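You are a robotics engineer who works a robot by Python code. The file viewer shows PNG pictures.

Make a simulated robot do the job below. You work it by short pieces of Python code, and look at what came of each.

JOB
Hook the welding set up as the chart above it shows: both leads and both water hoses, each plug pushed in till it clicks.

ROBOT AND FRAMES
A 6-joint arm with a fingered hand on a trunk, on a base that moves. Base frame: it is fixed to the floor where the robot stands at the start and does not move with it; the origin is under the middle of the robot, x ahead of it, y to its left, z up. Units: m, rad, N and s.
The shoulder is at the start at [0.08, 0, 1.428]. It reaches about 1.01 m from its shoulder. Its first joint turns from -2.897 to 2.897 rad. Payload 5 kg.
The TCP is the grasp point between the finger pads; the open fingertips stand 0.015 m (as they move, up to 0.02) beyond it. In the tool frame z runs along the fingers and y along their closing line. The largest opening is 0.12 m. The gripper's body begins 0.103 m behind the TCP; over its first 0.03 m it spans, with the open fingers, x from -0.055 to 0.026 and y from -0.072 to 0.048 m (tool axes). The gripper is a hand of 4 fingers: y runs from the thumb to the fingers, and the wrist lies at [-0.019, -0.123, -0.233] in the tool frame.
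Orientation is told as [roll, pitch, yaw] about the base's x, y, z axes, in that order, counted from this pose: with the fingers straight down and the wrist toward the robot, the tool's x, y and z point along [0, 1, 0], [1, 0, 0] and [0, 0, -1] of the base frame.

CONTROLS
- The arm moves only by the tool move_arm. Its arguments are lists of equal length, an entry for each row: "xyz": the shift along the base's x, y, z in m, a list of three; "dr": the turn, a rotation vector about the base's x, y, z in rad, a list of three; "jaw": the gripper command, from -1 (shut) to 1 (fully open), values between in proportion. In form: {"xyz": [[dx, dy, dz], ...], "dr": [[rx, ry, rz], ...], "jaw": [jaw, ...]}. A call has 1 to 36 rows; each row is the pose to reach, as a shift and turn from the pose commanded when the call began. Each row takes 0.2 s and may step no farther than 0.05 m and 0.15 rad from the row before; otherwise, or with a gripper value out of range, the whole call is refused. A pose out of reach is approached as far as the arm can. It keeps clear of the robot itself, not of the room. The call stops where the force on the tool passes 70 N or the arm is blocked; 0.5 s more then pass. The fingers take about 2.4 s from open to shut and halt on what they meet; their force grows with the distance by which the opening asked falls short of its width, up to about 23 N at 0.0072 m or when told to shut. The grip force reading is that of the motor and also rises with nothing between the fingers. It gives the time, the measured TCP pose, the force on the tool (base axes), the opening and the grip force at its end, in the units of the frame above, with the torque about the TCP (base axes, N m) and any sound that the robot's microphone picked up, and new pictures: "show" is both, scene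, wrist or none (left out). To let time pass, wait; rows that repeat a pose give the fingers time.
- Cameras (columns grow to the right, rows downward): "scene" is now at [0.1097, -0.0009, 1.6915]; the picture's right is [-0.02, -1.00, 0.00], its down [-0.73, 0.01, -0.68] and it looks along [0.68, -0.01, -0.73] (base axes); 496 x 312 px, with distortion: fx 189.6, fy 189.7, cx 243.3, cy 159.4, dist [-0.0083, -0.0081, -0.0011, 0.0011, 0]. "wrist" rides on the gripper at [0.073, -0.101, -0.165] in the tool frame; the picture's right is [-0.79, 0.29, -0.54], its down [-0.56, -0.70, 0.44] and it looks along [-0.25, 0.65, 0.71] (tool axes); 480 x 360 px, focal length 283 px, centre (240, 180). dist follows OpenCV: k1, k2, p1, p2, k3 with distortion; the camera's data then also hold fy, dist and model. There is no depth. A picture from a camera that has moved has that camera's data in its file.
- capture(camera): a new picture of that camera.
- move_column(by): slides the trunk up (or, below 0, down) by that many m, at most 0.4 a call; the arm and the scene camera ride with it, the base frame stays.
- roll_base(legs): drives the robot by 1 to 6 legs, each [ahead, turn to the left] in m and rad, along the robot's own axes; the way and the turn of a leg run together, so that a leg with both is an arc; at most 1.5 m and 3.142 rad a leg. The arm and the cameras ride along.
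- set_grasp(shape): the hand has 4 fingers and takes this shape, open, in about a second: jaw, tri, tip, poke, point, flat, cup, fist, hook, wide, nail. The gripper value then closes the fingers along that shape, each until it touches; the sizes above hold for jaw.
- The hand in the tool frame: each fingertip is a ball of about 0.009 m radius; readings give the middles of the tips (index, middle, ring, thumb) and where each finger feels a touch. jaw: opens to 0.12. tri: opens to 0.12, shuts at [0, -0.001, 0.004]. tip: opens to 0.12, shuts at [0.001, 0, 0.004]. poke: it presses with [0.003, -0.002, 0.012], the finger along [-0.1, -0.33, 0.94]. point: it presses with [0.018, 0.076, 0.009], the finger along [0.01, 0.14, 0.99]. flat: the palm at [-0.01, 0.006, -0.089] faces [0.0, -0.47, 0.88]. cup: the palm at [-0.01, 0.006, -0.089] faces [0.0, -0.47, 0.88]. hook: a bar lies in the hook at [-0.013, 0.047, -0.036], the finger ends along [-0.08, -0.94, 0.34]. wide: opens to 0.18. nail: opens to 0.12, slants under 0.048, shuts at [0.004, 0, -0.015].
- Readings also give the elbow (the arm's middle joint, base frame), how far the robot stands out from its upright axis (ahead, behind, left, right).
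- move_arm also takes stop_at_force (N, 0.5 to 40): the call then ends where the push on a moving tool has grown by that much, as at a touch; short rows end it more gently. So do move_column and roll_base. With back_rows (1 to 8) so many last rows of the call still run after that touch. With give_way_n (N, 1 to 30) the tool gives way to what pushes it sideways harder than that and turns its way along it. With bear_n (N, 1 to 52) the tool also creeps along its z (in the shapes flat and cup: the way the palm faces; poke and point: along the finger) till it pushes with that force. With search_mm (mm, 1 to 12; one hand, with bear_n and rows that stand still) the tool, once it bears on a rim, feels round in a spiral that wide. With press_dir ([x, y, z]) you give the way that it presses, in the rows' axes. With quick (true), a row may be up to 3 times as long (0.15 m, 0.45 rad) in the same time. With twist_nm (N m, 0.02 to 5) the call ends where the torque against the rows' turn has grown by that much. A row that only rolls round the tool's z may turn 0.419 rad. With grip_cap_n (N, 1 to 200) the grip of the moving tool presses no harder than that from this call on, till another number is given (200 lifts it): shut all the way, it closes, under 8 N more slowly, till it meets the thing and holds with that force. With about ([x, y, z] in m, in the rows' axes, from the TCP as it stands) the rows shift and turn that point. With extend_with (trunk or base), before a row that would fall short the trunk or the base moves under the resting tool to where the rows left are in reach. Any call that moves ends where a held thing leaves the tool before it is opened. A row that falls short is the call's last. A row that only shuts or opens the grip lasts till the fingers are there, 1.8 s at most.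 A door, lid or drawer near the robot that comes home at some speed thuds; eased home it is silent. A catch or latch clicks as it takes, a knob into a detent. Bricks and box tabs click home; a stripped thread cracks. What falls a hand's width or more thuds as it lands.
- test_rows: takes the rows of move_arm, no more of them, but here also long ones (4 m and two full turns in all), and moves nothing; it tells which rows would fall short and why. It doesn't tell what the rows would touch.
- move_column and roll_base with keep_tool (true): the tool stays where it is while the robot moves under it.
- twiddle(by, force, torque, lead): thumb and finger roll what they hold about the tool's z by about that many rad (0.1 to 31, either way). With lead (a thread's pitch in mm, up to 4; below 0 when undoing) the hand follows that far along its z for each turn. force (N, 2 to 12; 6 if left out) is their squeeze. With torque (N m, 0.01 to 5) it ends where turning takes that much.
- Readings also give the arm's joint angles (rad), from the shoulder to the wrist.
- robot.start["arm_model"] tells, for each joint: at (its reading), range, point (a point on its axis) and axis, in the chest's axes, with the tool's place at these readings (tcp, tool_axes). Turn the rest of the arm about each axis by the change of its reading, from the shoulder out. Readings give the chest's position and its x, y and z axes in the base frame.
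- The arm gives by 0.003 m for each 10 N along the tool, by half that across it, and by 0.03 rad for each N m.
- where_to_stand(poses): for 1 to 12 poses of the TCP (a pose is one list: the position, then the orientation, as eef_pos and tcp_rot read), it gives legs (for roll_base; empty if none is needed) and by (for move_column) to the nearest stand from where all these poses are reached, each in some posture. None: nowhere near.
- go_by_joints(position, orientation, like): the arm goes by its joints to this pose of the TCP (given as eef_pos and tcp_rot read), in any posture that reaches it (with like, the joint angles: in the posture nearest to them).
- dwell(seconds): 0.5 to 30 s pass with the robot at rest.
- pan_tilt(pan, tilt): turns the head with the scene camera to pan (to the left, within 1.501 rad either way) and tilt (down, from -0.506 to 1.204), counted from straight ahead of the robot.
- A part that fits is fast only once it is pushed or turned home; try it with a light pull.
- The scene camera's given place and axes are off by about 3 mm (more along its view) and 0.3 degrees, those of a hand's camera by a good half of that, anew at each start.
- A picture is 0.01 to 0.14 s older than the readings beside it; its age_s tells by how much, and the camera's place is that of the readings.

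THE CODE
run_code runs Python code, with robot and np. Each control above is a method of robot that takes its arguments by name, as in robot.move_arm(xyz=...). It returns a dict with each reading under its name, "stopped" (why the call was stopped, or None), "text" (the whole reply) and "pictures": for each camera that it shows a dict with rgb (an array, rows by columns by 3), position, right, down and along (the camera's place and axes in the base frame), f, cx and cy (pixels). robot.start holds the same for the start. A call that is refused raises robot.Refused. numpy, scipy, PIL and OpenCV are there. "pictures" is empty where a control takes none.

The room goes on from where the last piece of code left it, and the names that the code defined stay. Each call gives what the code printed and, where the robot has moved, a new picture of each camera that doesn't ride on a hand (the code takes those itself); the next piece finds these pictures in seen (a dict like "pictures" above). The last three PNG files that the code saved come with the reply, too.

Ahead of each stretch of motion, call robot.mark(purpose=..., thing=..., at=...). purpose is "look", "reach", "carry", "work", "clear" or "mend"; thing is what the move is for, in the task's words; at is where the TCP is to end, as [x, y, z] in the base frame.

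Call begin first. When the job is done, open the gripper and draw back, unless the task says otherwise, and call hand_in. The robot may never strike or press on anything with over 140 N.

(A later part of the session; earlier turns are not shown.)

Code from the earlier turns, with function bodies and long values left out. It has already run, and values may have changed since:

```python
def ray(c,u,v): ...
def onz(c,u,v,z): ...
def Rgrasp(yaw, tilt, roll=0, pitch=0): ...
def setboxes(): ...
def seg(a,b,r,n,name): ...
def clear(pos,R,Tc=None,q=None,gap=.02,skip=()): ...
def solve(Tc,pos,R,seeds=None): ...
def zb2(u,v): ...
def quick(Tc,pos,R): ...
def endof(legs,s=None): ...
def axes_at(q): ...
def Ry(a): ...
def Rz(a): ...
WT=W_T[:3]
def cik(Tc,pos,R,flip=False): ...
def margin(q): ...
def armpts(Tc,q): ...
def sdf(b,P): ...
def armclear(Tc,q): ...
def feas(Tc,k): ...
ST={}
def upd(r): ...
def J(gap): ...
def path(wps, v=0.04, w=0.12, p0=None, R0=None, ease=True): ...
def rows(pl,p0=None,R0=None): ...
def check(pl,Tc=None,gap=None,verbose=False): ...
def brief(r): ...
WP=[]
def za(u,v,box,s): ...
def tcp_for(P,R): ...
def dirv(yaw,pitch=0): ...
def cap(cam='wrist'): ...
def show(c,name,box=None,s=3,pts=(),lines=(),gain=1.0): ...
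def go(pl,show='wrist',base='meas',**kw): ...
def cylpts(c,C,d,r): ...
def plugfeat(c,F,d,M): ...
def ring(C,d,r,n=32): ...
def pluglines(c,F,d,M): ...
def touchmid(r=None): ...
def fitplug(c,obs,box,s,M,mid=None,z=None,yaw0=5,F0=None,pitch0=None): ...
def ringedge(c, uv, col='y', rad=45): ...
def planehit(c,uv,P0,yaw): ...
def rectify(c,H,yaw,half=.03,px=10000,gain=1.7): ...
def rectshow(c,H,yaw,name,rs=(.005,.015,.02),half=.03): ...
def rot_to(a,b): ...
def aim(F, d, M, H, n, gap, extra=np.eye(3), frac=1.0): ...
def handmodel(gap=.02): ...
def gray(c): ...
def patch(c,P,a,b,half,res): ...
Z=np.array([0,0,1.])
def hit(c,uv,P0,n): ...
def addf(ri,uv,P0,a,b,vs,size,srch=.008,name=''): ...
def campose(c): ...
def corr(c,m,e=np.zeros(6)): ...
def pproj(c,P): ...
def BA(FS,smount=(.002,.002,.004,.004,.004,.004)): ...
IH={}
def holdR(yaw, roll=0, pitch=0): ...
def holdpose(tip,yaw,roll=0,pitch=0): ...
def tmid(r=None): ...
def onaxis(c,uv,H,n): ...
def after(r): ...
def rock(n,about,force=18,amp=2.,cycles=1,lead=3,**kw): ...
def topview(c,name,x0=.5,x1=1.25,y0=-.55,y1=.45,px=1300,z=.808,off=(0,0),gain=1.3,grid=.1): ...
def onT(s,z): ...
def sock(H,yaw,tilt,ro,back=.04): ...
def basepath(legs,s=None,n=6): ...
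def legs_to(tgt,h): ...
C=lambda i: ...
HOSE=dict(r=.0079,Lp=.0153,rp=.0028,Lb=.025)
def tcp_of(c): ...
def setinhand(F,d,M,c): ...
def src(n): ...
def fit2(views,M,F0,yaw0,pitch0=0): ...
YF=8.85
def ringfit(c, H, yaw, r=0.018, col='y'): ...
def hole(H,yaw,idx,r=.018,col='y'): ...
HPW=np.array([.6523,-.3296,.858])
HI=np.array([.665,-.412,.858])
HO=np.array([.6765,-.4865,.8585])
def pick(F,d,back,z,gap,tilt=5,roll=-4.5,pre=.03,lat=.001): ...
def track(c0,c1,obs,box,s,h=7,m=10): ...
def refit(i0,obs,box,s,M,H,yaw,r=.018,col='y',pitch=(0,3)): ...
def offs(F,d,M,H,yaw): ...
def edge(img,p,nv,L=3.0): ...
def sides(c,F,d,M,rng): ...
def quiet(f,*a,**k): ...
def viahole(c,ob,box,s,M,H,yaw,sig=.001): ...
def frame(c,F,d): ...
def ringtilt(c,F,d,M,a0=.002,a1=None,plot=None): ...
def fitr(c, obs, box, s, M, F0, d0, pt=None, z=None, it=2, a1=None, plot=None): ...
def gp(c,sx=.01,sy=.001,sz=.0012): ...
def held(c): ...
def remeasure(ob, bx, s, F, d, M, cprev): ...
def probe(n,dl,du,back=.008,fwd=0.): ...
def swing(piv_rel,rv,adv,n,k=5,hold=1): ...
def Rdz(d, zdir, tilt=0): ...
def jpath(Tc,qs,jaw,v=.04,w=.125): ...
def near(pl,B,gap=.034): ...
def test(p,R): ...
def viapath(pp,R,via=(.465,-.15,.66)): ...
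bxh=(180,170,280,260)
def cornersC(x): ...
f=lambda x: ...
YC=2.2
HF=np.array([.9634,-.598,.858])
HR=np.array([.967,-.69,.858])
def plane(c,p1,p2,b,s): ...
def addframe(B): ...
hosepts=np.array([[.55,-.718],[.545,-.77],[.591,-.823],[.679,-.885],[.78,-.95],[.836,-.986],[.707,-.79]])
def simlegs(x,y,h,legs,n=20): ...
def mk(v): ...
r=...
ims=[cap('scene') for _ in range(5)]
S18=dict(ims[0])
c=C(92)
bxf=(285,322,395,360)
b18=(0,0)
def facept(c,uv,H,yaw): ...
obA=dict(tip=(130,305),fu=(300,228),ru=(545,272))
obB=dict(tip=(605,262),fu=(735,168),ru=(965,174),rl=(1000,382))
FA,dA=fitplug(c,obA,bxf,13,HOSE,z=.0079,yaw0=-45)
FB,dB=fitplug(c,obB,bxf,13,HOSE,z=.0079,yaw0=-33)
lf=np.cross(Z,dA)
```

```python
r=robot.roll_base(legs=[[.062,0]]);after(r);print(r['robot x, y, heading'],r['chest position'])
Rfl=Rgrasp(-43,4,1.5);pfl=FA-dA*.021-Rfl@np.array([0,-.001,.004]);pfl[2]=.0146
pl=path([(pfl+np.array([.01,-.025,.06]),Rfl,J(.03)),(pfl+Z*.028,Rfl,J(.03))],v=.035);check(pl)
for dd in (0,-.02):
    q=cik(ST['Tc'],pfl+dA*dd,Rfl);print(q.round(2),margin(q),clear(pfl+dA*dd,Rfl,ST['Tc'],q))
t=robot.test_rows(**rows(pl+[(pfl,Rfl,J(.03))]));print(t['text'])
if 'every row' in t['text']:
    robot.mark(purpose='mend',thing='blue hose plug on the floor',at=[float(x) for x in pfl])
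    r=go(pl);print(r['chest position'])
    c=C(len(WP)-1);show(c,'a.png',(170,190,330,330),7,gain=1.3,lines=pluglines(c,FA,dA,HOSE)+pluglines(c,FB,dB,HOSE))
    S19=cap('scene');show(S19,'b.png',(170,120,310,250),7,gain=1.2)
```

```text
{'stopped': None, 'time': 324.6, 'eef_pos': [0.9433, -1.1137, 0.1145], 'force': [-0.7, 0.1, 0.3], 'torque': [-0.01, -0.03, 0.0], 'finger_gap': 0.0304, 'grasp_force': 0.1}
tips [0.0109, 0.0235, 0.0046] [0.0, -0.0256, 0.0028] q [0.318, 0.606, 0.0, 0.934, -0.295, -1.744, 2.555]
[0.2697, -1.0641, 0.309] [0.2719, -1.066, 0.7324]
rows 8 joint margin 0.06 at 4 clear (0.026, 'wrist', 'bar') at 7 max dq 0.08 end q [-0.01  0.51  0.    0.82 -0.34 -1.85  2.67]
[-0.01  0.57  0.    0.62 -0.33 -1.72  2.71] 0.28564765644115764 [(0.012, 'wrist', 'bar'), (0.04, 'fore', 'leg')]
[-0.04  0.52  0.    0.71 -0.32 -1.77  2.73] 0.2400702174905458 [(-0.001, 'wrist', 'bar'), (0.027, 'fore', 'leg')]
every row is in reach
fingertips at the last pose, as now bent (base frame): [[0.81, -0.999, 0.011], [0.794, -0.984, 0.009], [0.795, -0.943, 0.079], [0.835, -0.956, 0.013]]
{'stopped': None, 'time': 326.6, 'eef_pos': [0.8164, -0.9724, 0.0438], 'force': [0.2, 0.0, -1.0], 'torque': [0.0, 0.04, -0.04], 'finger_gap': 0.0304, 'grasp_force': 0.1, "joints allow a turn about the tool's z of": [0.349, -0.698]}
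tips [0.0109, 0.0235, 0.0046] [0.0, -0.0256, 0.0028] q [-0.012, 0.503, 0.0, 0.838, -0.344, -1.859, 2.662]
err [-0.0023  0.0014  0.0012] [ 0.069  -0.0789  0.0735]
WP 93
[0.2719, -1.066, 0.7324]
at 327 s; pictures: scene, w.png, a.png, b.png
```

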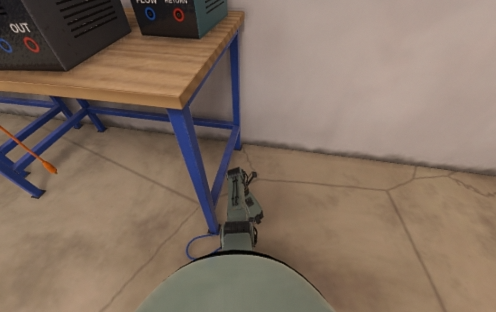

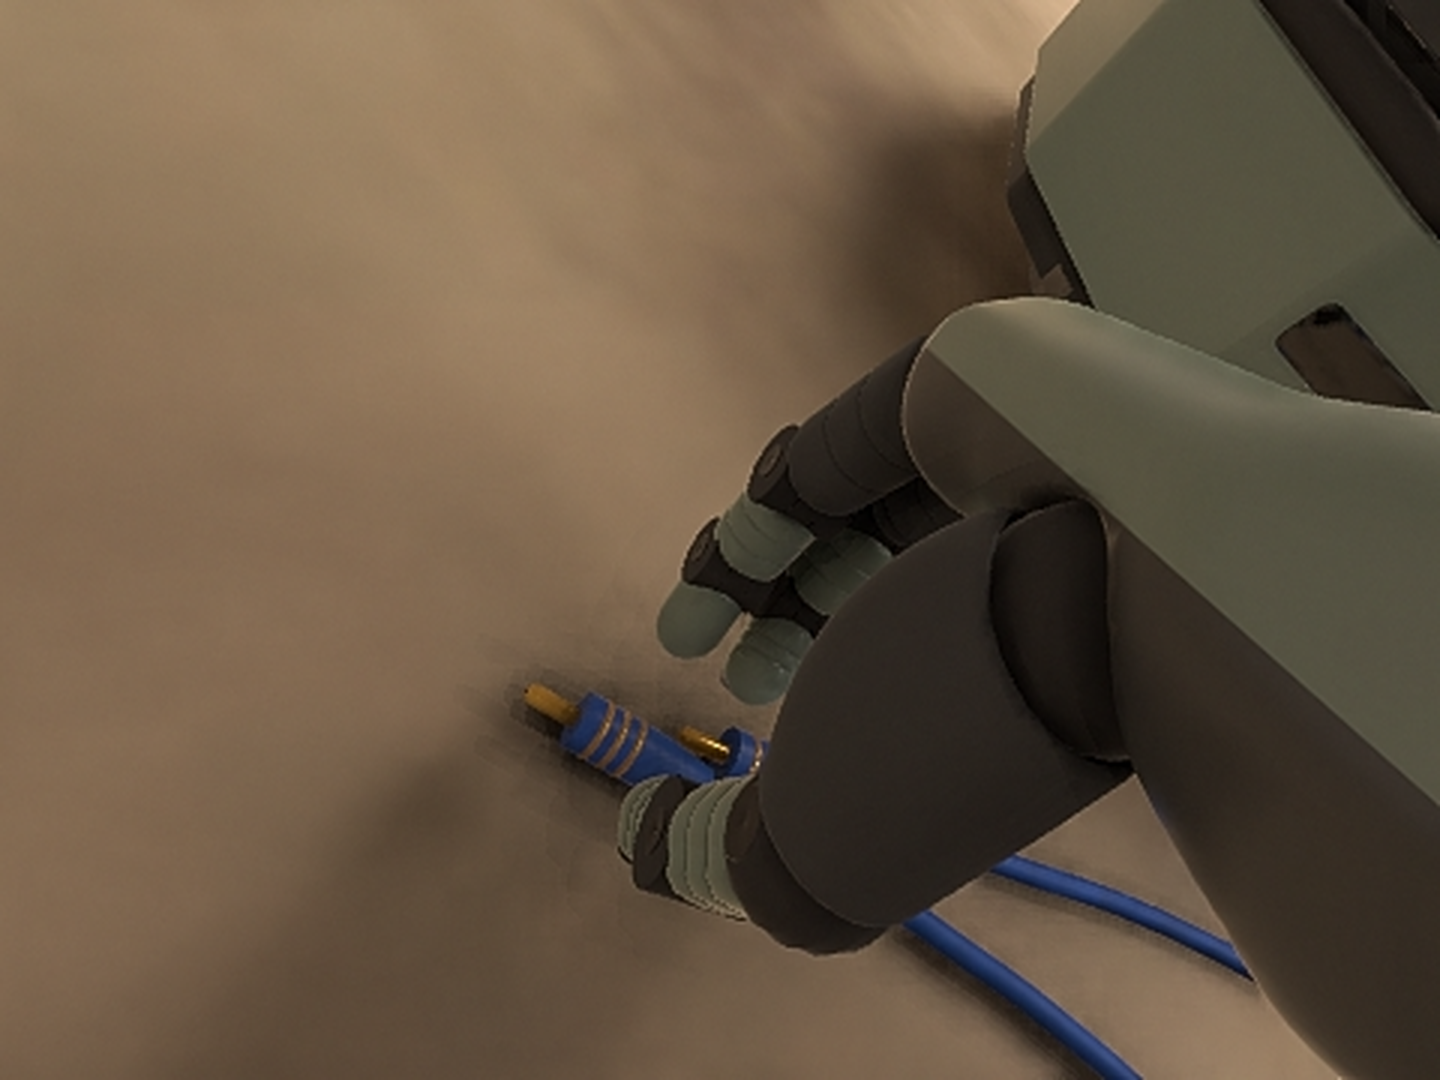

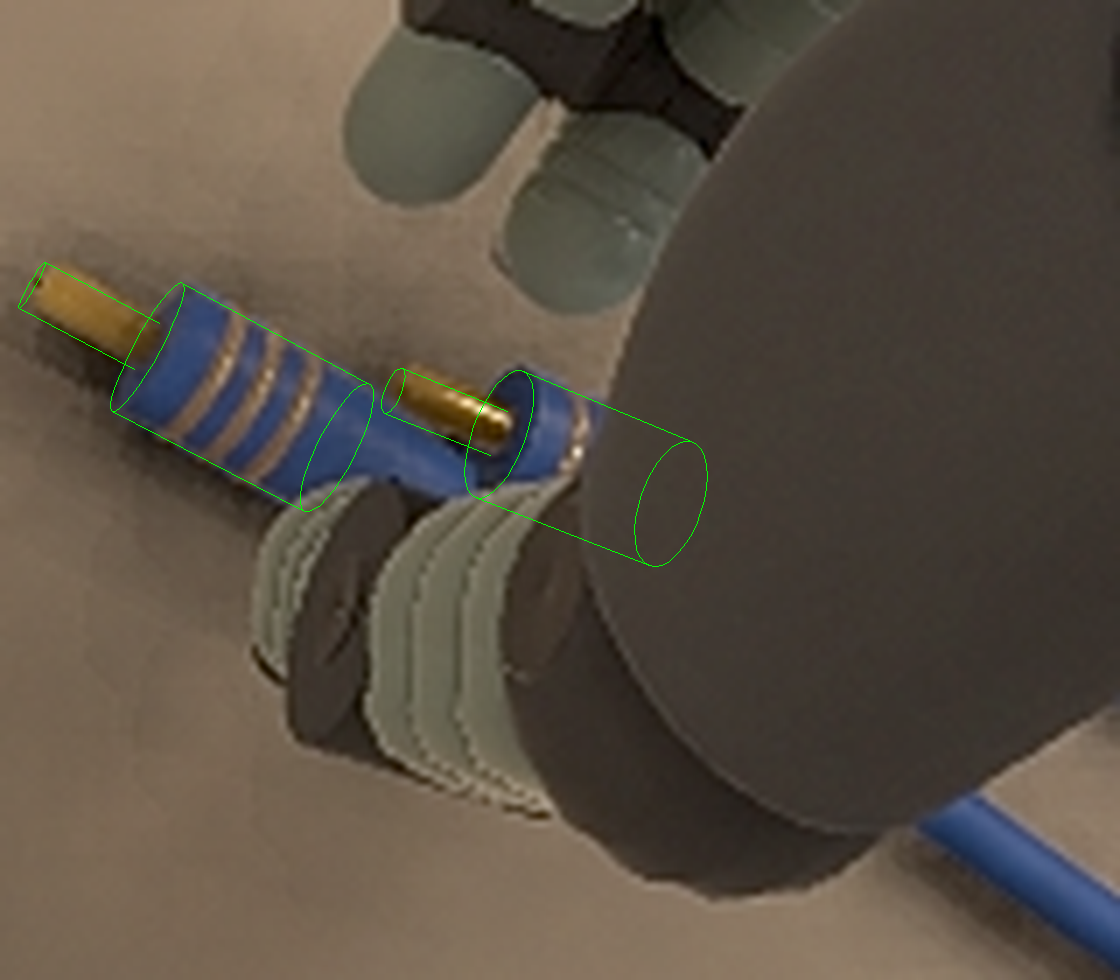

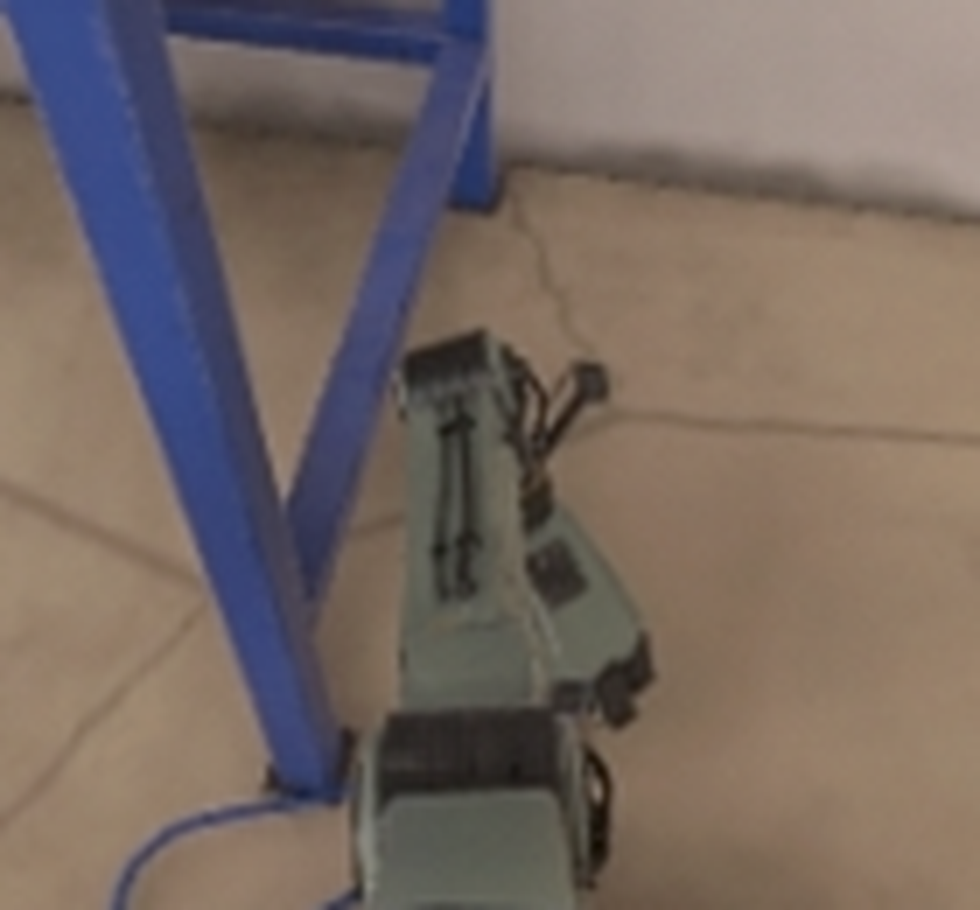

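```python
p1=pfl.copy();p1[2]=.0158
pl=path([(p1,Rfl,J(.03))],v=.012)+path([(p1-dA*.021,Rfl,J(.03))],p0=p1,R0=Rfl,v=.008)+[(p1-dA*.021,Rfl,J(.03))]+path([(p1,Rfl,J(.03))],p0=p1-dA*.021,R0=Rfl,v=.012)+[(p1,Rfl,J(.03))]
r=go(pl,stop_at_force=6);print(r.get('touch'),r['fingertips'])
c=C(len(WP)-1);show(c,'a.png',(170,180,300,290),8,gain=1.3,lines=pluglines(c,FA,dA,HOSE)+pluglines(c,FB,dB,HOSE))
```

```text
{'stopped': None, 'time': 330.2, 'eef_pos': [0.8193, -0.973, 0.0158], 'force': [-1.7, 2.8, 3.3], 'torque': [-0.01, 0.1, -0.04], 'finger_gap': 0.0309, 'grasp_force': 0.1, 'touch': [None, [-0.0169, 0.0223, 0.0151], None, None], "joints allow a turn about the tool's z of": [0.349, -0.698]}
tips [0.0109, 0.0235, 0.0046] [0.0, -0.0256, 0.0028] q [-0.01, 0.574, 0.0, 0.62, -0.335, -1.731, 2.71]
err [0.0006 0.0008 0.    ] [-0.2659  0.234  -0.1556]
WP 94
[None, [-0.0169, 0.0223, 0.0151], None, None] [[0.0109, 0.0235, 0.0046], [-0.0106, 0.0245, 0.0049], [-0.0329, -0.0079, -0.065], [0.0, -0.0256, 0.0028]]
at 330 s; pictures: scene, w.png, a.png
```

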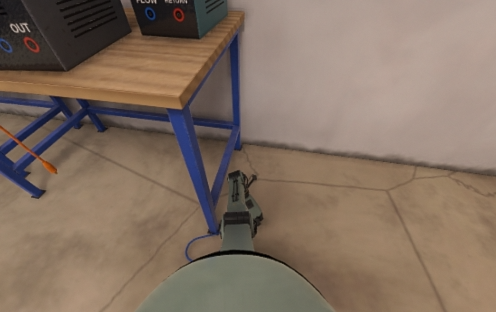

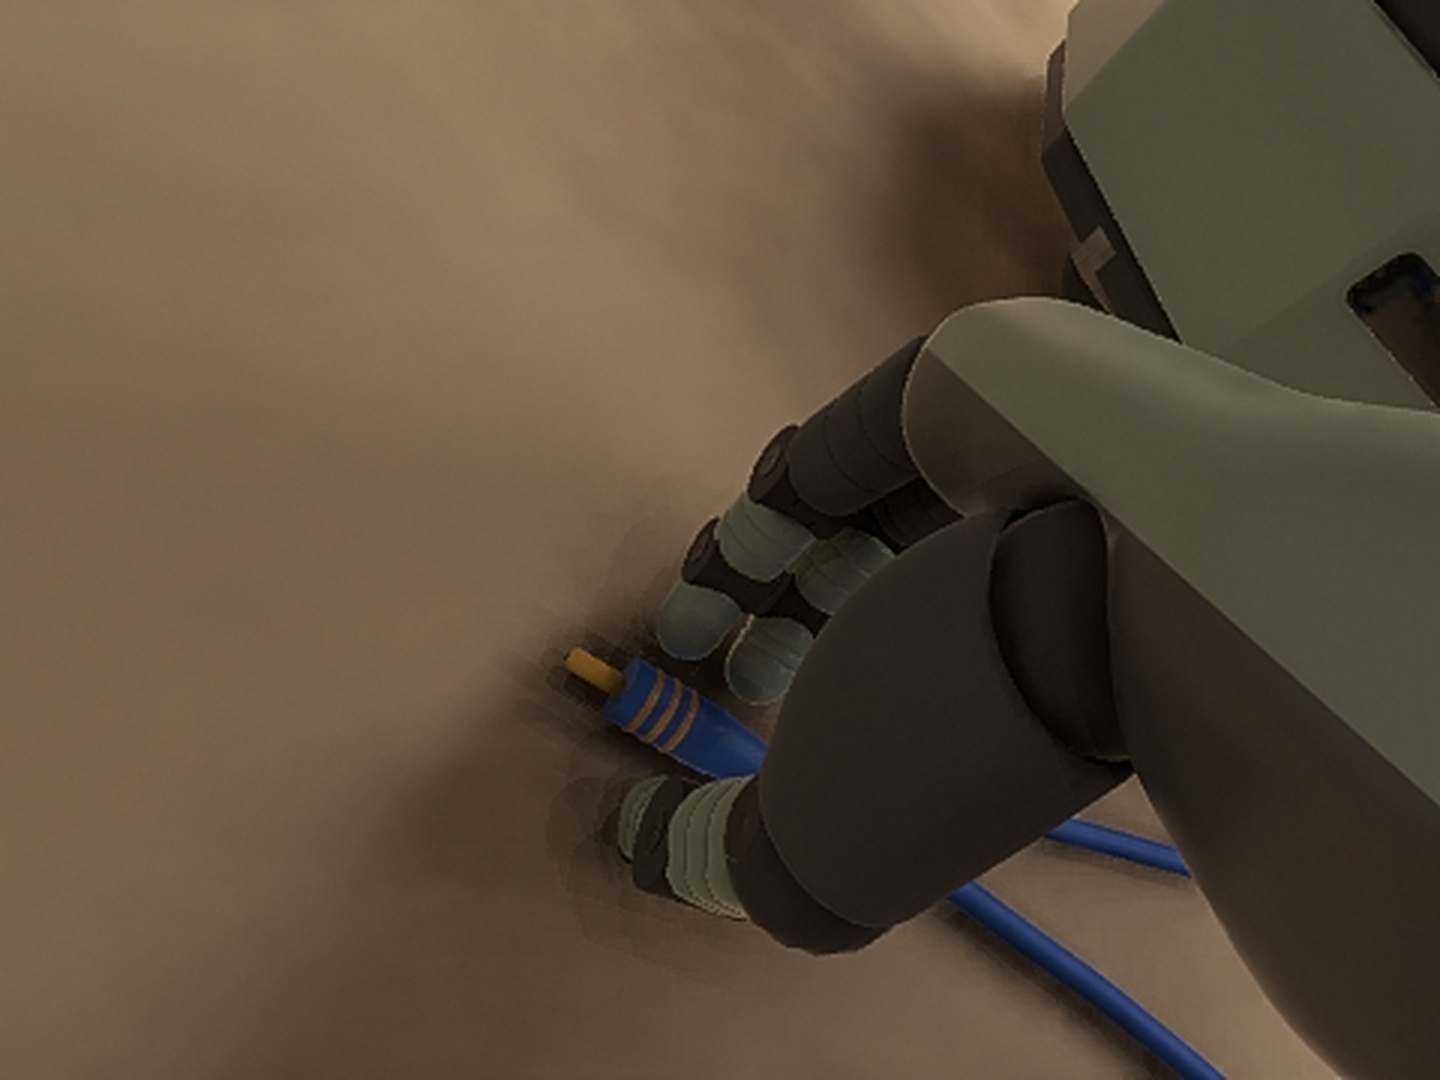

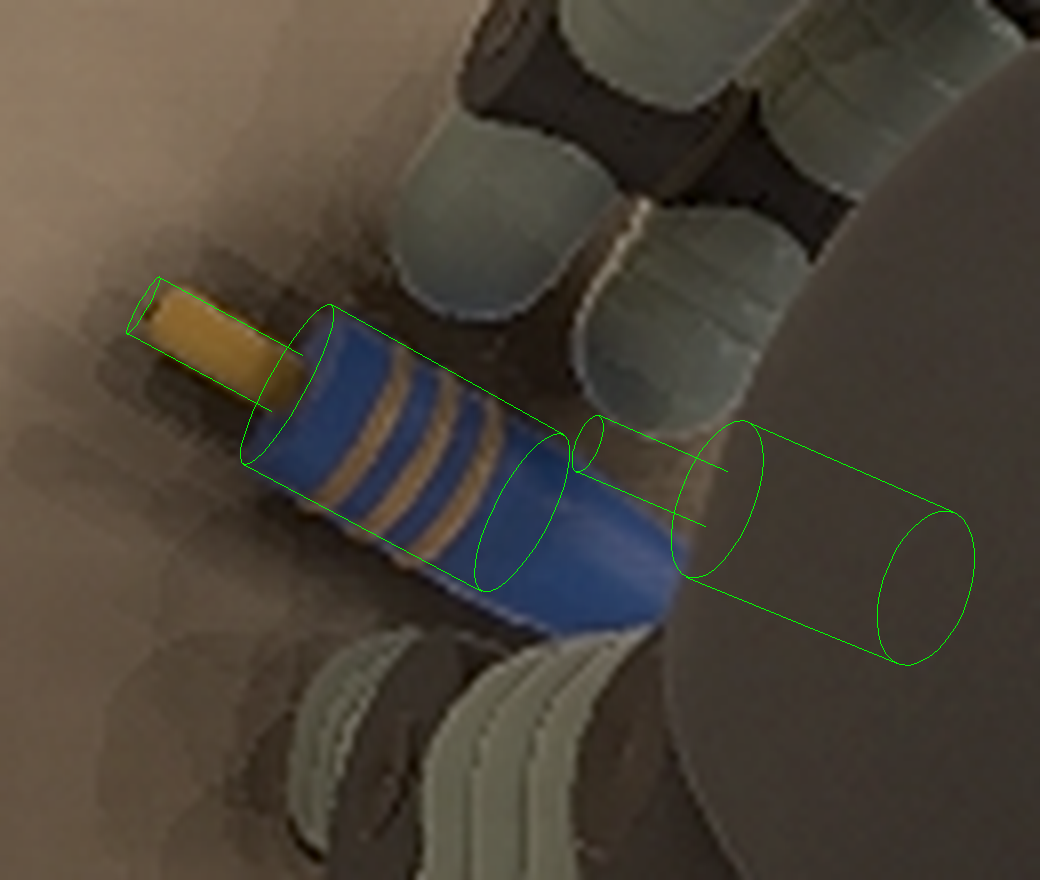

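```python
Rf2=Rgrasp(-42.5,1.5,.3);p2=ST['p']-dA*.0005+np.cross(Z,dA)*(-.0005);p2[2]=.0148;p3=p2-Z*.0013
pl=[(p2,Rf2,J(.027)),(p3,Rf2,J(.02)),(p3,Rf2,-1)];check(pl)
r=go(pl);print(r.get('touch'),r['fingertips'])
c=C(len(WP)-1);show(c,'a.png',(180,170,280,260),9,gain=1.3,lines=pluglines(c,FA,dA,HOSE))
```

```text
rows 3 joint margin 0.31 at 0 clear (0.014, 'wrist', 'bar') at 0 max dq 0.02 end q [-0.    0.63  0.    0.5  -0.32 -1.69  2.69]
{'stopped': None, 'time': 331.7, 'eef_pos': [0.8194, -0.9747, 0.0142], 'force': [-1.1, -1.1, 7.1], 'torque': [-0.03, 0.07, -0.01], 'finger_gap': 0.0162, 'grasp_force': 23.2, 'touch': [[0.0099, 0.0101, 0.0063], [-0.0104, 0.0089, 0.0048], None, [-0.0001, -0.0051, 0.0032]], "joints allow a turn about the tool's z of": [0.175, -0.698]}
tips [0.0105, 0.0159, 0.0037] [-0.0006, -0.0124, 0.0014] q [0.003, 0.614, 0.0, 0.539, -0.321, -1.71, 2.681]
err [ 0.0008 -0.0017  0.0007] [ 0.0848 -0.1418 -0.1973]
WP 95
[[0.0099, 0.0101, 0.0063], [-0.0104, 0.0089, 0.0048], None, [-0.0001, -0.0051, 0.0032]] [[0.0105, 0.0159, 0.0037], [-0.0117, 0.0155, 0.0029], [-0.0333, -0.0064, -0.0756], [-0.0006, -0.0124, 0.0014]]
at 332 s; pictures: scene, w.png, a.png
```

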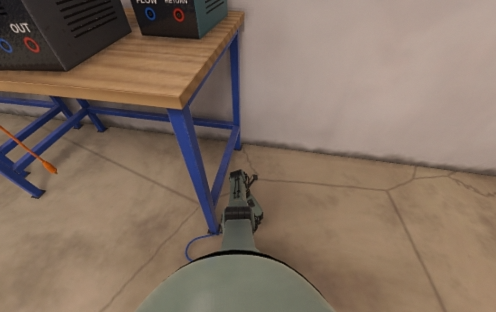

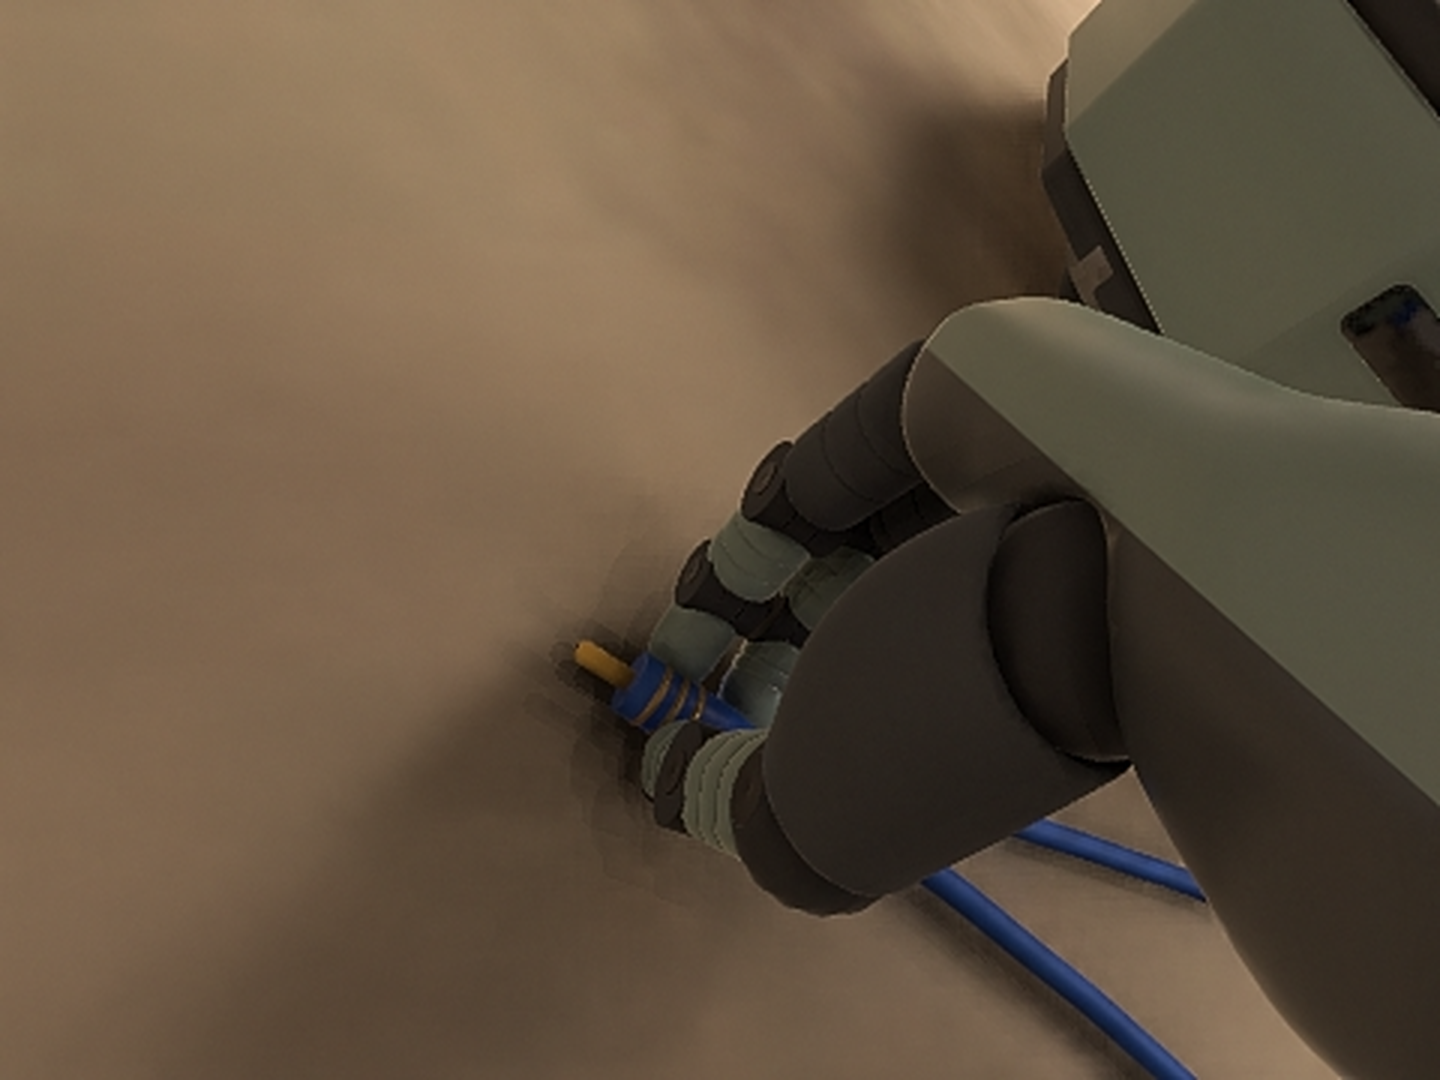

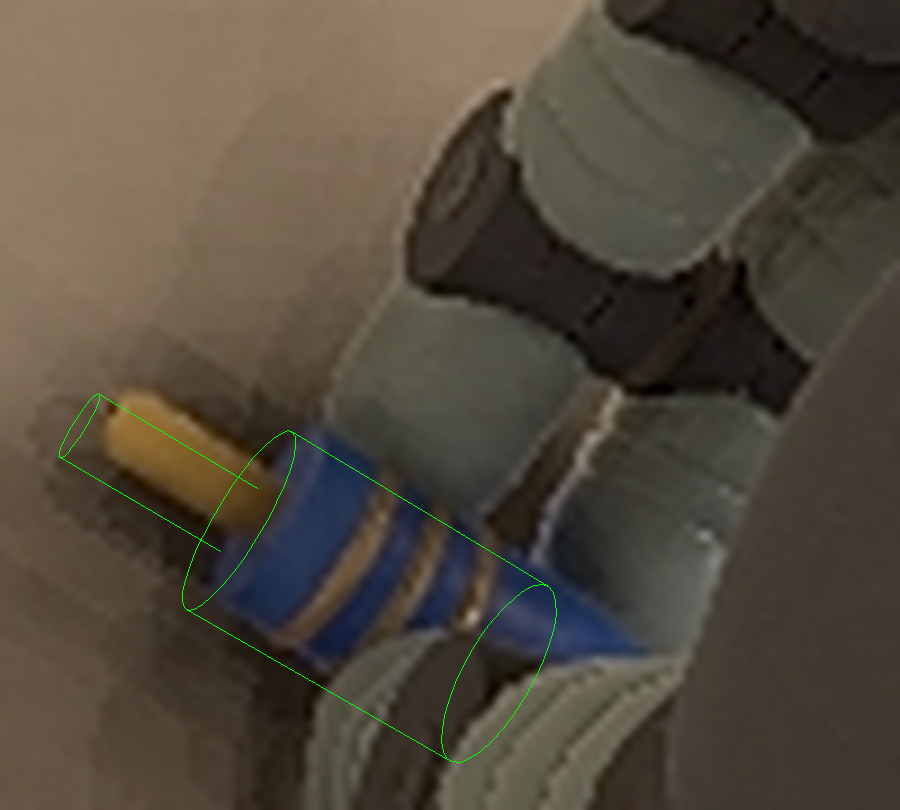

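```python
c=C(95);obh=dict(tip=(112,408),fu=(317,422),fl=(212,592));F,d=fitplug(c,obh,bxh,9,HOSE,z=.0079,yaw0=-42);setinhand(F,d,HOSE,c)
Tc0=ST['Tc'].copy()
def Tz(z): T=Tc0.copy();T[2,3]=z;return T
def ev(T,p_,R_):
    q=cik(T,p_,R_)
    if q is None: return -9,-9,-9
    w=p_+R_@WT;return margin(q),clear(p_,R_,T,q)[0][0],np.linalg.norm(w[:2]-T[:2,3])
azs=list(range(-75,136,15));print('      '+' '.join('%5d'%a for a in azs))
for cz,p_,pit in [(.732,(.84,-1.0,.1),30),(.732,(.86,-1.02,.2),52),(.732,(.86,-1.02,.35),72),(.732,(.85,-1.0,.42),75),(1.39,(.85,-1.0,1.08),75),(1.39,(.7,-.97,1.08),75),(1.39,(.6,-.88,1.08),75),(1.39,(.58,-.72,1.08),75),(1.39,(.68,-.66,1.0),55),(1.39,(.76,-.63,.92),25)]:
    o=[ev(Tz(cz),np.array(p_),holdR(a,0,pit)) for a in azs];print(p_,pit)
    for k in range(3): print('      '+' '.join('%5.2f'%max(x[k],-1) for x in o))
```

```text
F [ 0.8328 -0.9877  0.0078] yaw -43.0 pitch 0.0 sd [0.0004 0.0003 0.0005 1.5175 0.9957] res [-0.4  0.   0.7 -0.3 -0.2  0.3 -0.1  0. ]
in hand F [0.0222 0.0002 0.0062] d [0.9997 0.0097 0.0235] tilt 1.3 skew -0.6
        -75   -60   -45   -30   -15     0    15    30    45    60    75    90   105   120   135
(0.84, -1.0, 0.1) 30
      -1.00 -0.12  0.09  0.21  0.37  0.56  0.79  0.84  0.82  0.83  0.90  0.93  0.74  0.58  0.45
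      -1.00  0.01 -0.01 -0.02 -0.02  0.01  0.05  0.09  0.11  0.13  0.16  0.19  0.19  0.18  0.17
      -1.00  0.65  0.61  0.56  0.52  0.47  0.43  0.40  0.39  0.39  0.42  0.45  0.50  0.54  0.59
(0.86, -1.02, 0.2) 52
      -0.00 -0.08  0.04  0.21  0.40  0.58  0.69  0.65  0.66  0.73  0.86  0.68  0.48  0.32  0.21
       0.01 -0.02 -0.03 -0.04 -0.02  0.03  0.09  0.14  0.17  0.20  0.20  0.20  0.20  0.19  0.19
       0.71  0.66  0.60  0.54  0.48  0.42  0.38  0.36  0.36  0.39  0.43  0.49  0.55  0.61  0.67
(0.86, -1.02, 0.35) 72
      -0.37 -0.22 -0.03  0.19  0.38  0.49  0.43  0.39  0.42  0.52  0.67  0.54  0.32  0.13 -0.03
      -0.01 -0.04 -0.05 -0.07 -0.03  0.04  0.11  0.16  0.21  0.22  0.22  0.23  0.23  0.23  0.23
       0.71  0.66  0.59  0.52  0.46  0.40  0.35  0.33  0.34  0.38  0.43  0.50  0.57  0.63  0.69
(0.85, -1.0, 0.42) 75
      -0.45 -0.27 -0.07  0.14  0.38  0.39  0.28  0.23  0.25  0.35  0.50  0.52  0.32  0.12 -0.06
      -0.03 -0.06 -0.07 -0.07 -0.03  0.04  0.10  0.14  0.18  0.20  0.20  0.20  0.21  0.21  0.21
       0.71  0.66  0.59  0.53  0.46  0.40  0.35  0.32  0.33  0.36  0.42  0.48  0.55  0.62  0.68
(0.85, -1.0, 1.08) 75
      -0.45 -0.27 -0.07  0.14  0.38  0.39  0.27  0.22  0.25  0.34  0.49  0.52  0.32  0.12 -0.06
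       0.09  0.12  0.18  0.20  0.23  0.25  0.27  0.28  0.28  0.28  0.28  0.28  0.27  0.27  0.26
       0.71  0.66  0.59  0.53  0.46  0.40  0.35  0.32  0.33  0.36  0.42  0.48  0.55  0.62  0.68
(0.7, -0.97, 1.08) 75
      -0.62 -0.46 -0.30 -0.13  0.04  0.19  0.08  0.01 -0.00  0.05  0.16  0.30  0.21  0.04 -0.11
       0.15  0.14  0.16  0.20  0.27  0.28  0.29  0.29  0.30  0.31  0.31  0.30  0.30  0.29  0.28
       0.60  0.55  0.49  0.43  0.36  0.29  0.23  0.19  0.18  0.21  0.27  0.33  0.40  0.47  0.53
(0.6, -0.88, 1.08) 75
      -0.83 -0.70 -0.57 -0.43 -0.30 -0.16 -0.01  0.06 -0.02 -0.05 -0.02  0.06  0.17  0.15  0.01
       0.07  0.09  0.15  0.21  0.28  0.28  0.28  0.27  0.27  0.27  0.26  0.26  0.26  0.25  0.25
       0.59  0.55  0.50  0.45  0.39  0.32  0.26  0.19  0.13  0.12  0.15  0.21  0.28  0.35  0.41
(0.58, -0.72, 1.08) 75
      -1.00 -0.91 -0.75 -0.58 -0.41 -0.23 -0.05  0.15  0.23  0.11  0.05  0.05  0.12  0.24  0.39
       0.03  0.07  0.13  0.17  0.19  0.19  0.20  0.20  0.20  0.21  0.20  0.20  0.20  0.19  0.18
       0.70  0.68  0.64  0.59  0.54  0.48  0.41  0.34  0.28  0.22  0.20  0.22  0.27  0.33  0.40
(0.68, -0.66, 1.0) 55
      -1.00 -1.00 -0.49 -0.44 -0.31 -0.14  0.04  0.25  0.45  0.34  0.28  0.30  0.37  0.50  0.49
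      -1.00 -1.00  0.02  0.06  0.07  0.08  0.10  0.10  0.11  0.11  0.12  0.11  0.11  0.10  0.10
      -1.00 -1.00  0.73  0.68  0.63  0.57  0.50  0.44  0.39  0.35  0.34  0.35  0.39  0.44  0.50
(0.76, -0.63, 0.92) 25
      -1.00 -1.00 -1.00 -0.14 -0.16 -0.10  0.01  0.15  0.31  0.47  0.61  0.63  0.66  0.67  0.58
      -1.00 -1.00 -1.00 -0.03 -0.01  0.00  0.03  0.05  0.05  0.07  0.09  0.09  0.09  0.09  0.08
      -1.00 -1.00 -1.00  0.75  0.71  0.67  0.62  0.58  0.54  0.51  0.49  0.48  0.49  0.52  0.55
at 332 s; pictures: none, as the robot has not moved
```

```python
plL=path([((.824,-.982,.06),holdR(-41,10,17),-1),((.825,-.985,.15),holdR(-36,48,42),-1),((.81,-.985,.26),holdR(-28,92,62),-1),((.79,-.985,.37),holdR(-20,112,78),-1)],v=.025,w=.1);check(plL)
print([round(margin(cik(Tc0,p_,R_)),2) for p_,R_,_ in plL]);print([clear(p_,R_,Tc0,cik(Tc0,p_,R_))[0][0] for p_,R_,_ in plL])
for cz in (1.39,1.45,1.5):
  for p_ in [(.68,-.95,1.08),(.6,-.87,1.08),(.585,-.75,1.08)]:
    o=[]
    for a in (95,105,115,125,135):
        best=max((ev(Tz(cz),np.array(p_),Rdz(dirv(y,pt),dirv(a)))+(y,pt) for y in (0,60,120,180,240,300) for pt in (70,80)),key=lambda x:min(x[0],(x[2]-.27)*3))
        o.append('%d: m%.2f w%.2f y%d p%d'%(a,best[0],best[2],best[3],best[4]))
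    print(cz,p_,o)
```

```text
rows 29 joint margin 0.21 at 2 clear (0.01, 'wrist', 'leg') at 5 max dq 0.31 end q [ 0.82 -0.03  0.    1.78  1.52 -1.47  0.4 ]
[0.26, 0.22, 0.21, 0.21, 0.24, 0.29, 0.36, 0.38, 0.39, 0.4, 0.41, 0.42, 0.45, 0.55, 0.63, 0.62, 0.62, 0.63, 0.64, 0.66, 0.69, 0.71, 0.74, 0.75, 0.76, 0.73, 0.64, 0.57, 0.53]
[0.017, 0.019, 0.024, 0.016, 0.013, 0.01, 0.012, 0.02, 0.03, 0.043, 0.06, 0.078, 0.098, 0.12, 0.142, 0.154, 0.154, 0.155, 0.155, 0.157, 0.159, 0.162, 0.167, 0.167, 0.167, 0.167, 0.167, 0.167, 0.167]
1.39 (0.68, -0.95, 1.08) ['95: m0.49 w0.34 y240 p70', '105: m0.35 w0.39 y240 p70', '115: m0.26 w0.41 y300 p70', '125: m0.14 w0.45 y300 p70', '135: m0.02 w0.49 y300 p70']
1.39 (0.6, -0.87, 1.08) ['95: m0.50 w0.25 y240 p70', '105: m0.48 w0.29 y240 p70', '115: m0.35 w0.34 y240 p70', '125: m0.28 w0.36 y300 p70', '135: m0.17 w0.40 y300 p70']
1.39 (0.585, -0.75, 1.08) ['95: m0.49 w0.25 y240 p70', '105: m0.53 w0.28 y240 p70', '115: m0.58 w0.33 y240 p70', '125: m0.62 w0.37 y240 p70', '135: m0.47 w0.41 y240 p70']
1.45 (0.68, -0.95, 1.08) ['95: m0.43 w0.34 y240 p70', '105: m0.30 w0.37 y300 p80', '115: m0.21 w0.41 y300 p70', '125: m0.08 w0.45 y300 p70', '135: m-0.04 w0.49 y300 p70']
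1.45 (0.6, -0.87, 1.08) ['95: m0.57 w0.25 y240 p70', '105: m0.42 w0.29 y240 p70', '115: m0.30 w0.34 y240 p70', '125: m0.23 w0.36 y300 p70', '135: m0.11 w0.40 y300 p70']
1.45 (0.585, -0.75, 1.08) ['95: m0.59 w0.25 y240 p70', '105: m0.72 w0.28 y240 p70', '115: m0.73 w0.33 y240 p70', '125: m0.57 w0.37 y240 p70', '135: m0.42 w0.41 y240 p70']
1.5 (0.68, -0.95, 1.08) ['95: m0.38 w0.34 y240 p70', '105: m0.29 w0.37 y300 p80', '115: m0.18 w0.41 y300 p70', '125: m0.06 w0.46 y180 p70', '135: m-0.05 w0.50 y180 p70']
1.5 (0.6, -0.87, 1.08) ['95: m0.52 w0.25 y240 p70', '105: m0.38 w0.29 y240 p70', '115: m0.25 w0.34 y240 p70', '125: m0.19 w0.36 y300 p70', '135: m0.08 w0.40 y180 p70']
1.5 (0.585, -0.75, 1.08) ['95: m0.51 w0.25 y240 p70', '105: m0.75 w0.28 y240 p70', '115: m0.68 w0.33 y240 p70', '125: m0.52 w0.37 y240 p70', '135: m0.42 w0.40 y240 p80']
at 332 s; pictures: none, as the robot has not moved
```

```python
def desc(pl,T):
    for p_,R_,_ in pl:
        d_=R_@IH['d'];q=cik(T,p_,R_);w=p_+R_@WT
        print(p_.round(3),'yaw %4.0f pitch %3.0f'%(np.degrees(np.arctan2(d_[1],d_[0])),np.degrees(np.arcsin(d_[2]))),'m %.2f'%margin(q),clear(p_,R_,T,q)[0],'w %.2f'%np.linalg.norm(w[:2]-T[:2,3]),q.round(2))
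keys=[(ST['p'],ST['R']),((.826,-.988,.055),holdR(-41,16,14)),((.826,-.99,.15),holdR(-36,55,41)),((.81,-.985,.26),holdR(-30,92,62)),((.79,-.985,.37),holdR(-30,122,77))]
qs=[cik(Tc0,np.array(p_),R_) for p_,R_ in keys];print(np.array(qs).round(2))
plL=jpath(Tc0,qs,-1,v=.025,w=.09);desc(plL[::2]+[plL[-1]],Tc0);check(plL)
```

```text
[[ 0.    0.63  0.    0.51 -0.32 -1.69  2.69]
 [-0.01  0.24  0.    1.31 -0.41 -1.73  2.63]
 [ 0.11 -0.26  0.    1.89 -0.35 -0.9   2.41]
 [ 0.67 -0.29  0.    1.85  1.24 -0.87  0.63]
 [ 0.82 -0.03  0.    1.76  1.56 -1.46  0.39]]
[ 0.827 -0.974  0.018] yaw  -43 pitch   2 m 0.30 (0.017, 'wrist', 'bar') w 0.64 [-0.    0.6   0.    0.58 -0.33 -1.7   2.69]
[ 0.849 -0.976  0.036] yaw  -42 pitch   8 m 0.28 (0.03, 'wrist', 'bar') w 0.62 [-0.01  0.46  0.    0.9  -0.38 -1.72  2.67]
[ 0.826 -0.988  0.055] yaw  -41 pitch  14 m 0.28 (0.04, 'fore', 'leg') w 0.55 [-0.01  0.24  0.    1.3  -0.41 -1.73  2.63]
[ 0.818 -0.993  0.059] yaw  -39 pitch  18 m 0.40 (0.046, 'wrist', 'leg') w 0.50 [ 0.    0.09  0.    1.5  -0.41 -1.59  2.6 ]
[ 0.823 -0.992  0.071] yaw  -38 pitch  24 m 0.43 (0.061, 'wrist', 'leg') w 0.45 [ 0.02 -0.01  0.    1.62 -0.4  -1.42  2.57]
[ 0.827 -0.989  0.092] yaw  -37 pitch  29 m 0.47 (0.079, 'wrist', 'leg') w 0.42 [ 0.04 -0.11  0.    1.73 -0.39 -1.24  2.53]
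[ 0.829 -0.986  0.121] yaw  -37 pitch  35 m 0.51 (0.101, 'wrist', 'leg') w 0.38 [ 0.06 -0.19  0.    1.82 -0.38 -1.06  2.49]
[ 0.824 -0.995  0.147] yaw  -34 pitch  41 m 0.65 (0.134, 'wrist', 'leg') w 0.35 [ 0.13 -0.27  0.    1.89 -0.32 -0.9   2.36]
[ 0.813 -0.989  0.133] yaw  -24 pitch  38 m 0.68 (0.161, 'thumb', 'bar') w 0.35 [ 0.25 -0.27  0.    1.88 -0.05 -0.88  2.  ]
[ 0.805 -0.971  0.138] yaw  -18 pitch  37 m 0.69 (0.143, 'thumb', 'bar') w 0.34 [ 0.34 -0.28  0.    1.88  0.24 -0.88  1.65]
[ 0.803 -0.958  0.16 ] yaw  -14 pitch  41 m 0.69 (0.128, 'thumb', 'bar') w 0.34 [ 0.43 -0.28  0.    1.87  0.53 -0.87  1.33]
[ 0.805 -0.955  0.194] yaw  -15 pitch  48 m 0.70 (0.127, 'thumb', 'bar') w 0.34 [ 0.52 -0.28  0.    1.87  0.81 -0.87  1.04]
[ 0.808 -0.966  0.232] yaw  -21 pitch  57 m 0.71 (0.14, 'thumb', 'bar') w 0.33 [ 0.6  -0.28  0.    1.86  1.06 -0.87  0.79]
[ 0.811 -0.99   0.271] yaw  -33 pitch  63 m 0.72 (0.172, 'thumb', 'leg') w 0.33 [ 0.7  -0.28  0.    1.84  1.3  -0.89  0.58]
[ 0.813 -0.987  0.309] yaw  -34 pitch  68 m 0.75 (0.171, 'thumb', 'leg') w 0.36 [ 0.75 -0.2   0.    1.82  1.42 -1.08  0.49]
[ 0.806 -0.983  0.339] yaw  -32 pitch  72 m 0.75 (0.167, 'thumb', 'leg') w 0.39 [ 0.78 -0.12  0.    1.79  1.49 -1.26  0.44]
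[ 0.792 -0.984  0.366] yaw  -30 pitch  76 m 0.57 (0.167, 'thumb', 'leg') w 0.42 [ 0.81 -0.04  0.    1.77  1.55 -1.44  0.4 ]
[ 0.79  -0.985  0.37 ] yaw  -30 pitch  77 m 0.55 (0.168, 'thumb', 'leg') w 0.43 [ 0.82 -0.03  0.    1.76  1.56 -1.46  0.39]
rows 34 joint margin 0.28 at 4 clear (0.017, 'wrist', 'bar') at 0 max dq 0.20 end q [ 0.82 -0.03  0.    1.76  1.56 -1.46  0.39]
at 332 s; pictures: none, as the robot has not moved
```

```python
keys=[(ST['p'],ST['R']),((.85,-.995,.06),holdR(-40,16,15)),((.90,-1.0,.15),holdR(-34,55,38)),((.895,-.99,.21),holdR(-32,78,50)),((.87,-.985,.28),holdR(-30,98,62)),((.81,-.985,.37),holdR(-30,122,76))]
qs=[cik(Tc0,np.array(p_),R_) for p_,R_ in keys];print(np.array(qs).round(2))
plL=jpath(Tc0,qs,-1,v=.025,w=.09);desc(plL[::2]+[plL[-1]],Tc0);check(plL)
print(robot.test_rows(**rows(plL))['text'])
```

```text
[[ 0.    0.63  0.    0.51 -0.32 -1.69  2.69]
 [ 0.01  0.28  0.    1.25 -0.43 -1.7   2.6 ]
 [ 0.22 -0.07  0.    1.74 -0.18 -0.94  2.21]
 [ 0.45 -0.15  0.    1.76  0.62 -0.65  1.36]
 [ 0.65 -0.1   0.    1.71  1.28 -0.95  0.64]
 [ 0.79  0.01  0.    1.71  1.55 -1.44  0.41]]
[ 0.829 -0.977  0.017] yaw  -43 pitch   2 m 0.31 (0.018, 'wrist', 'bar') w 0.64 [ 0.    0.6   0.    0.58 -0.34 -1.7   2.69]
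[ 0.856 -0.984  0.034] yaw  -42 pitch   9 m 0.31 (0.032, 'wrist', 'bar') w 0.63 [ 0.    0.49  0.    0.84 -0.4  -1.7   2.67]
[ 0.853 -0.994  0.059] yaw  -40 pitch  15 m 0.31 (0.049, 'fore', 'leg') w 0.58 [ 0.01  0.3   0.    1.22 -0.43 -1.7   2.61]
[ 0.854 -0.998  0.069] yaw  -38 pitch  18 m 0.43 (0.063, 'wrist', 'leg') w 0.53 [ 0.04  0.17  0.    1.43 -0.41 -1.58  2.54]
[ 0.869 -0.998  0.082] yaw  -36 pitch  22 m 0.52 (0.077, 'wrist', 'leg') w 0.50 [ 0.08  0.1   0.    1.54 -0.37 -1.42  2.48]
[ 0.885 -0.997  0.104] yaw  -35 pitch  28 m 0.60 (0.097, 'wrist', 'leg') w 0.47 [ 0.12  0.03  0.    1.63 -0.32 -1.25  2.41]
[ 0.896 -0.997  0.131] yaw  -35 pitch  34 m 0.68 (0.117, 'wrist', 'leg') w 0.45 [ 0.17 -0.03  0.    1.7  -0.26 -1.08  2.32]
[ 0.899 -1.     0.152] yaw  -33 pitch  39 m 0.82 (0.145, 'wrist', 'leg') w 0.42 [ 0.24 -0.09  0.    1.75 -0.13 -0.9   2.15]
[ 0.896 -0.991  0.167] yaw  -30 pitch  43 m 0.81 (0.167, 'thumb', 'bar') w 0.41 [ 0.32 -0.12  0.    1.75  0.13 -0.76  1.86]
[ 0.895 -0.987  0.194] yaw  -31 pitch  47 m 0.81 (0.164, 'thumb', 'bar') w 0.40 [ 0.4  -0.14  0.    1.76  0.45 -0.67  1.54]
[ 0.892 -0.992  0.225] yaw  -31 pitch  53 m 0.82 (0.171, 'thumb', 'bar') w 0.39 [ 0.51 -0.14  0.    1.75  0.82 -0.69  1.14]
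[ 0.882 -0.986  0.249] yaw  -29 pitch  57 m 0.84 (0.169, 'thumb', 'bar') w 0.40 [ 0.59 -0.12  0.    1.72  1.1  -0.82  0.83]
[ 0.868 -0.985  0.286] yaw  -30 pitch  63 m 0.85 (0.179, 'thumb', 'bar') w 0.41 [ 0.66 -0.1   0.    1.71  1.31 -0.97  0.62]
[ 0.851 -0.984  0.322] yaw  -31 pitch  68 m 0.85 (0.187, 'thumb', 'leg') w 0.42 [ 0.72 -0.06  0.    1.71  1.43 -1.14  0.51]
[ 0.827 -0.984  0.355] yaw  -31 pitch  73 m 0.68 (0.177, 'thumb', 'leg') w 0.44 [ 0.77 -0.02  0.    1.71  1.51 -1.33  0.44]
[ 0.81  -0.985  0.37 ] yaw  -30 pitch  76 m 0.57 (0.173, 'thumb', 'leg') w 0.44 [ 0.79  0.01  0.    1.71  1.55 -1.44  0.41]
[ 0.81  -0.985  0.37 ] yaw  -30 pitch  76 m 0.57 (0.173, 'thumb', 'leg') w 0.44 [ 0.79  0.01  0.    1.71  1.55 -1.44  0.41]
rows 31 joint margin 0.31 at 4 clear (0.018, 'wrist', 'bar') at 0 max dq 0.20 end q [ 0.79  0.01  0.    1.71  1.55 -1.44  0.41]
would fall short: row 7, 8, 9, 10, 11, 12, 13, 14, 15, 16, 17, 18, 19, 20, 21, 22, 23, 24, 25, 26, 27, 28, 29, 30, 31 (row 7: the arm would meet the robot's body; short by 0.006 m and 0.07 rad; the last pose is in reach with the trunk moved by 0.05 m; with extend_with the robot looks for a place from which the rows are in reach)
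fingertips at the last pose, as now bent (base frame): [[0.828, -0.982, 0.376], [0.823, -0.98, 0.355], [0.798, -1.056, 0.327], [0.799, -0.984, 0.372]]
at 332 s; pictures: scene
```

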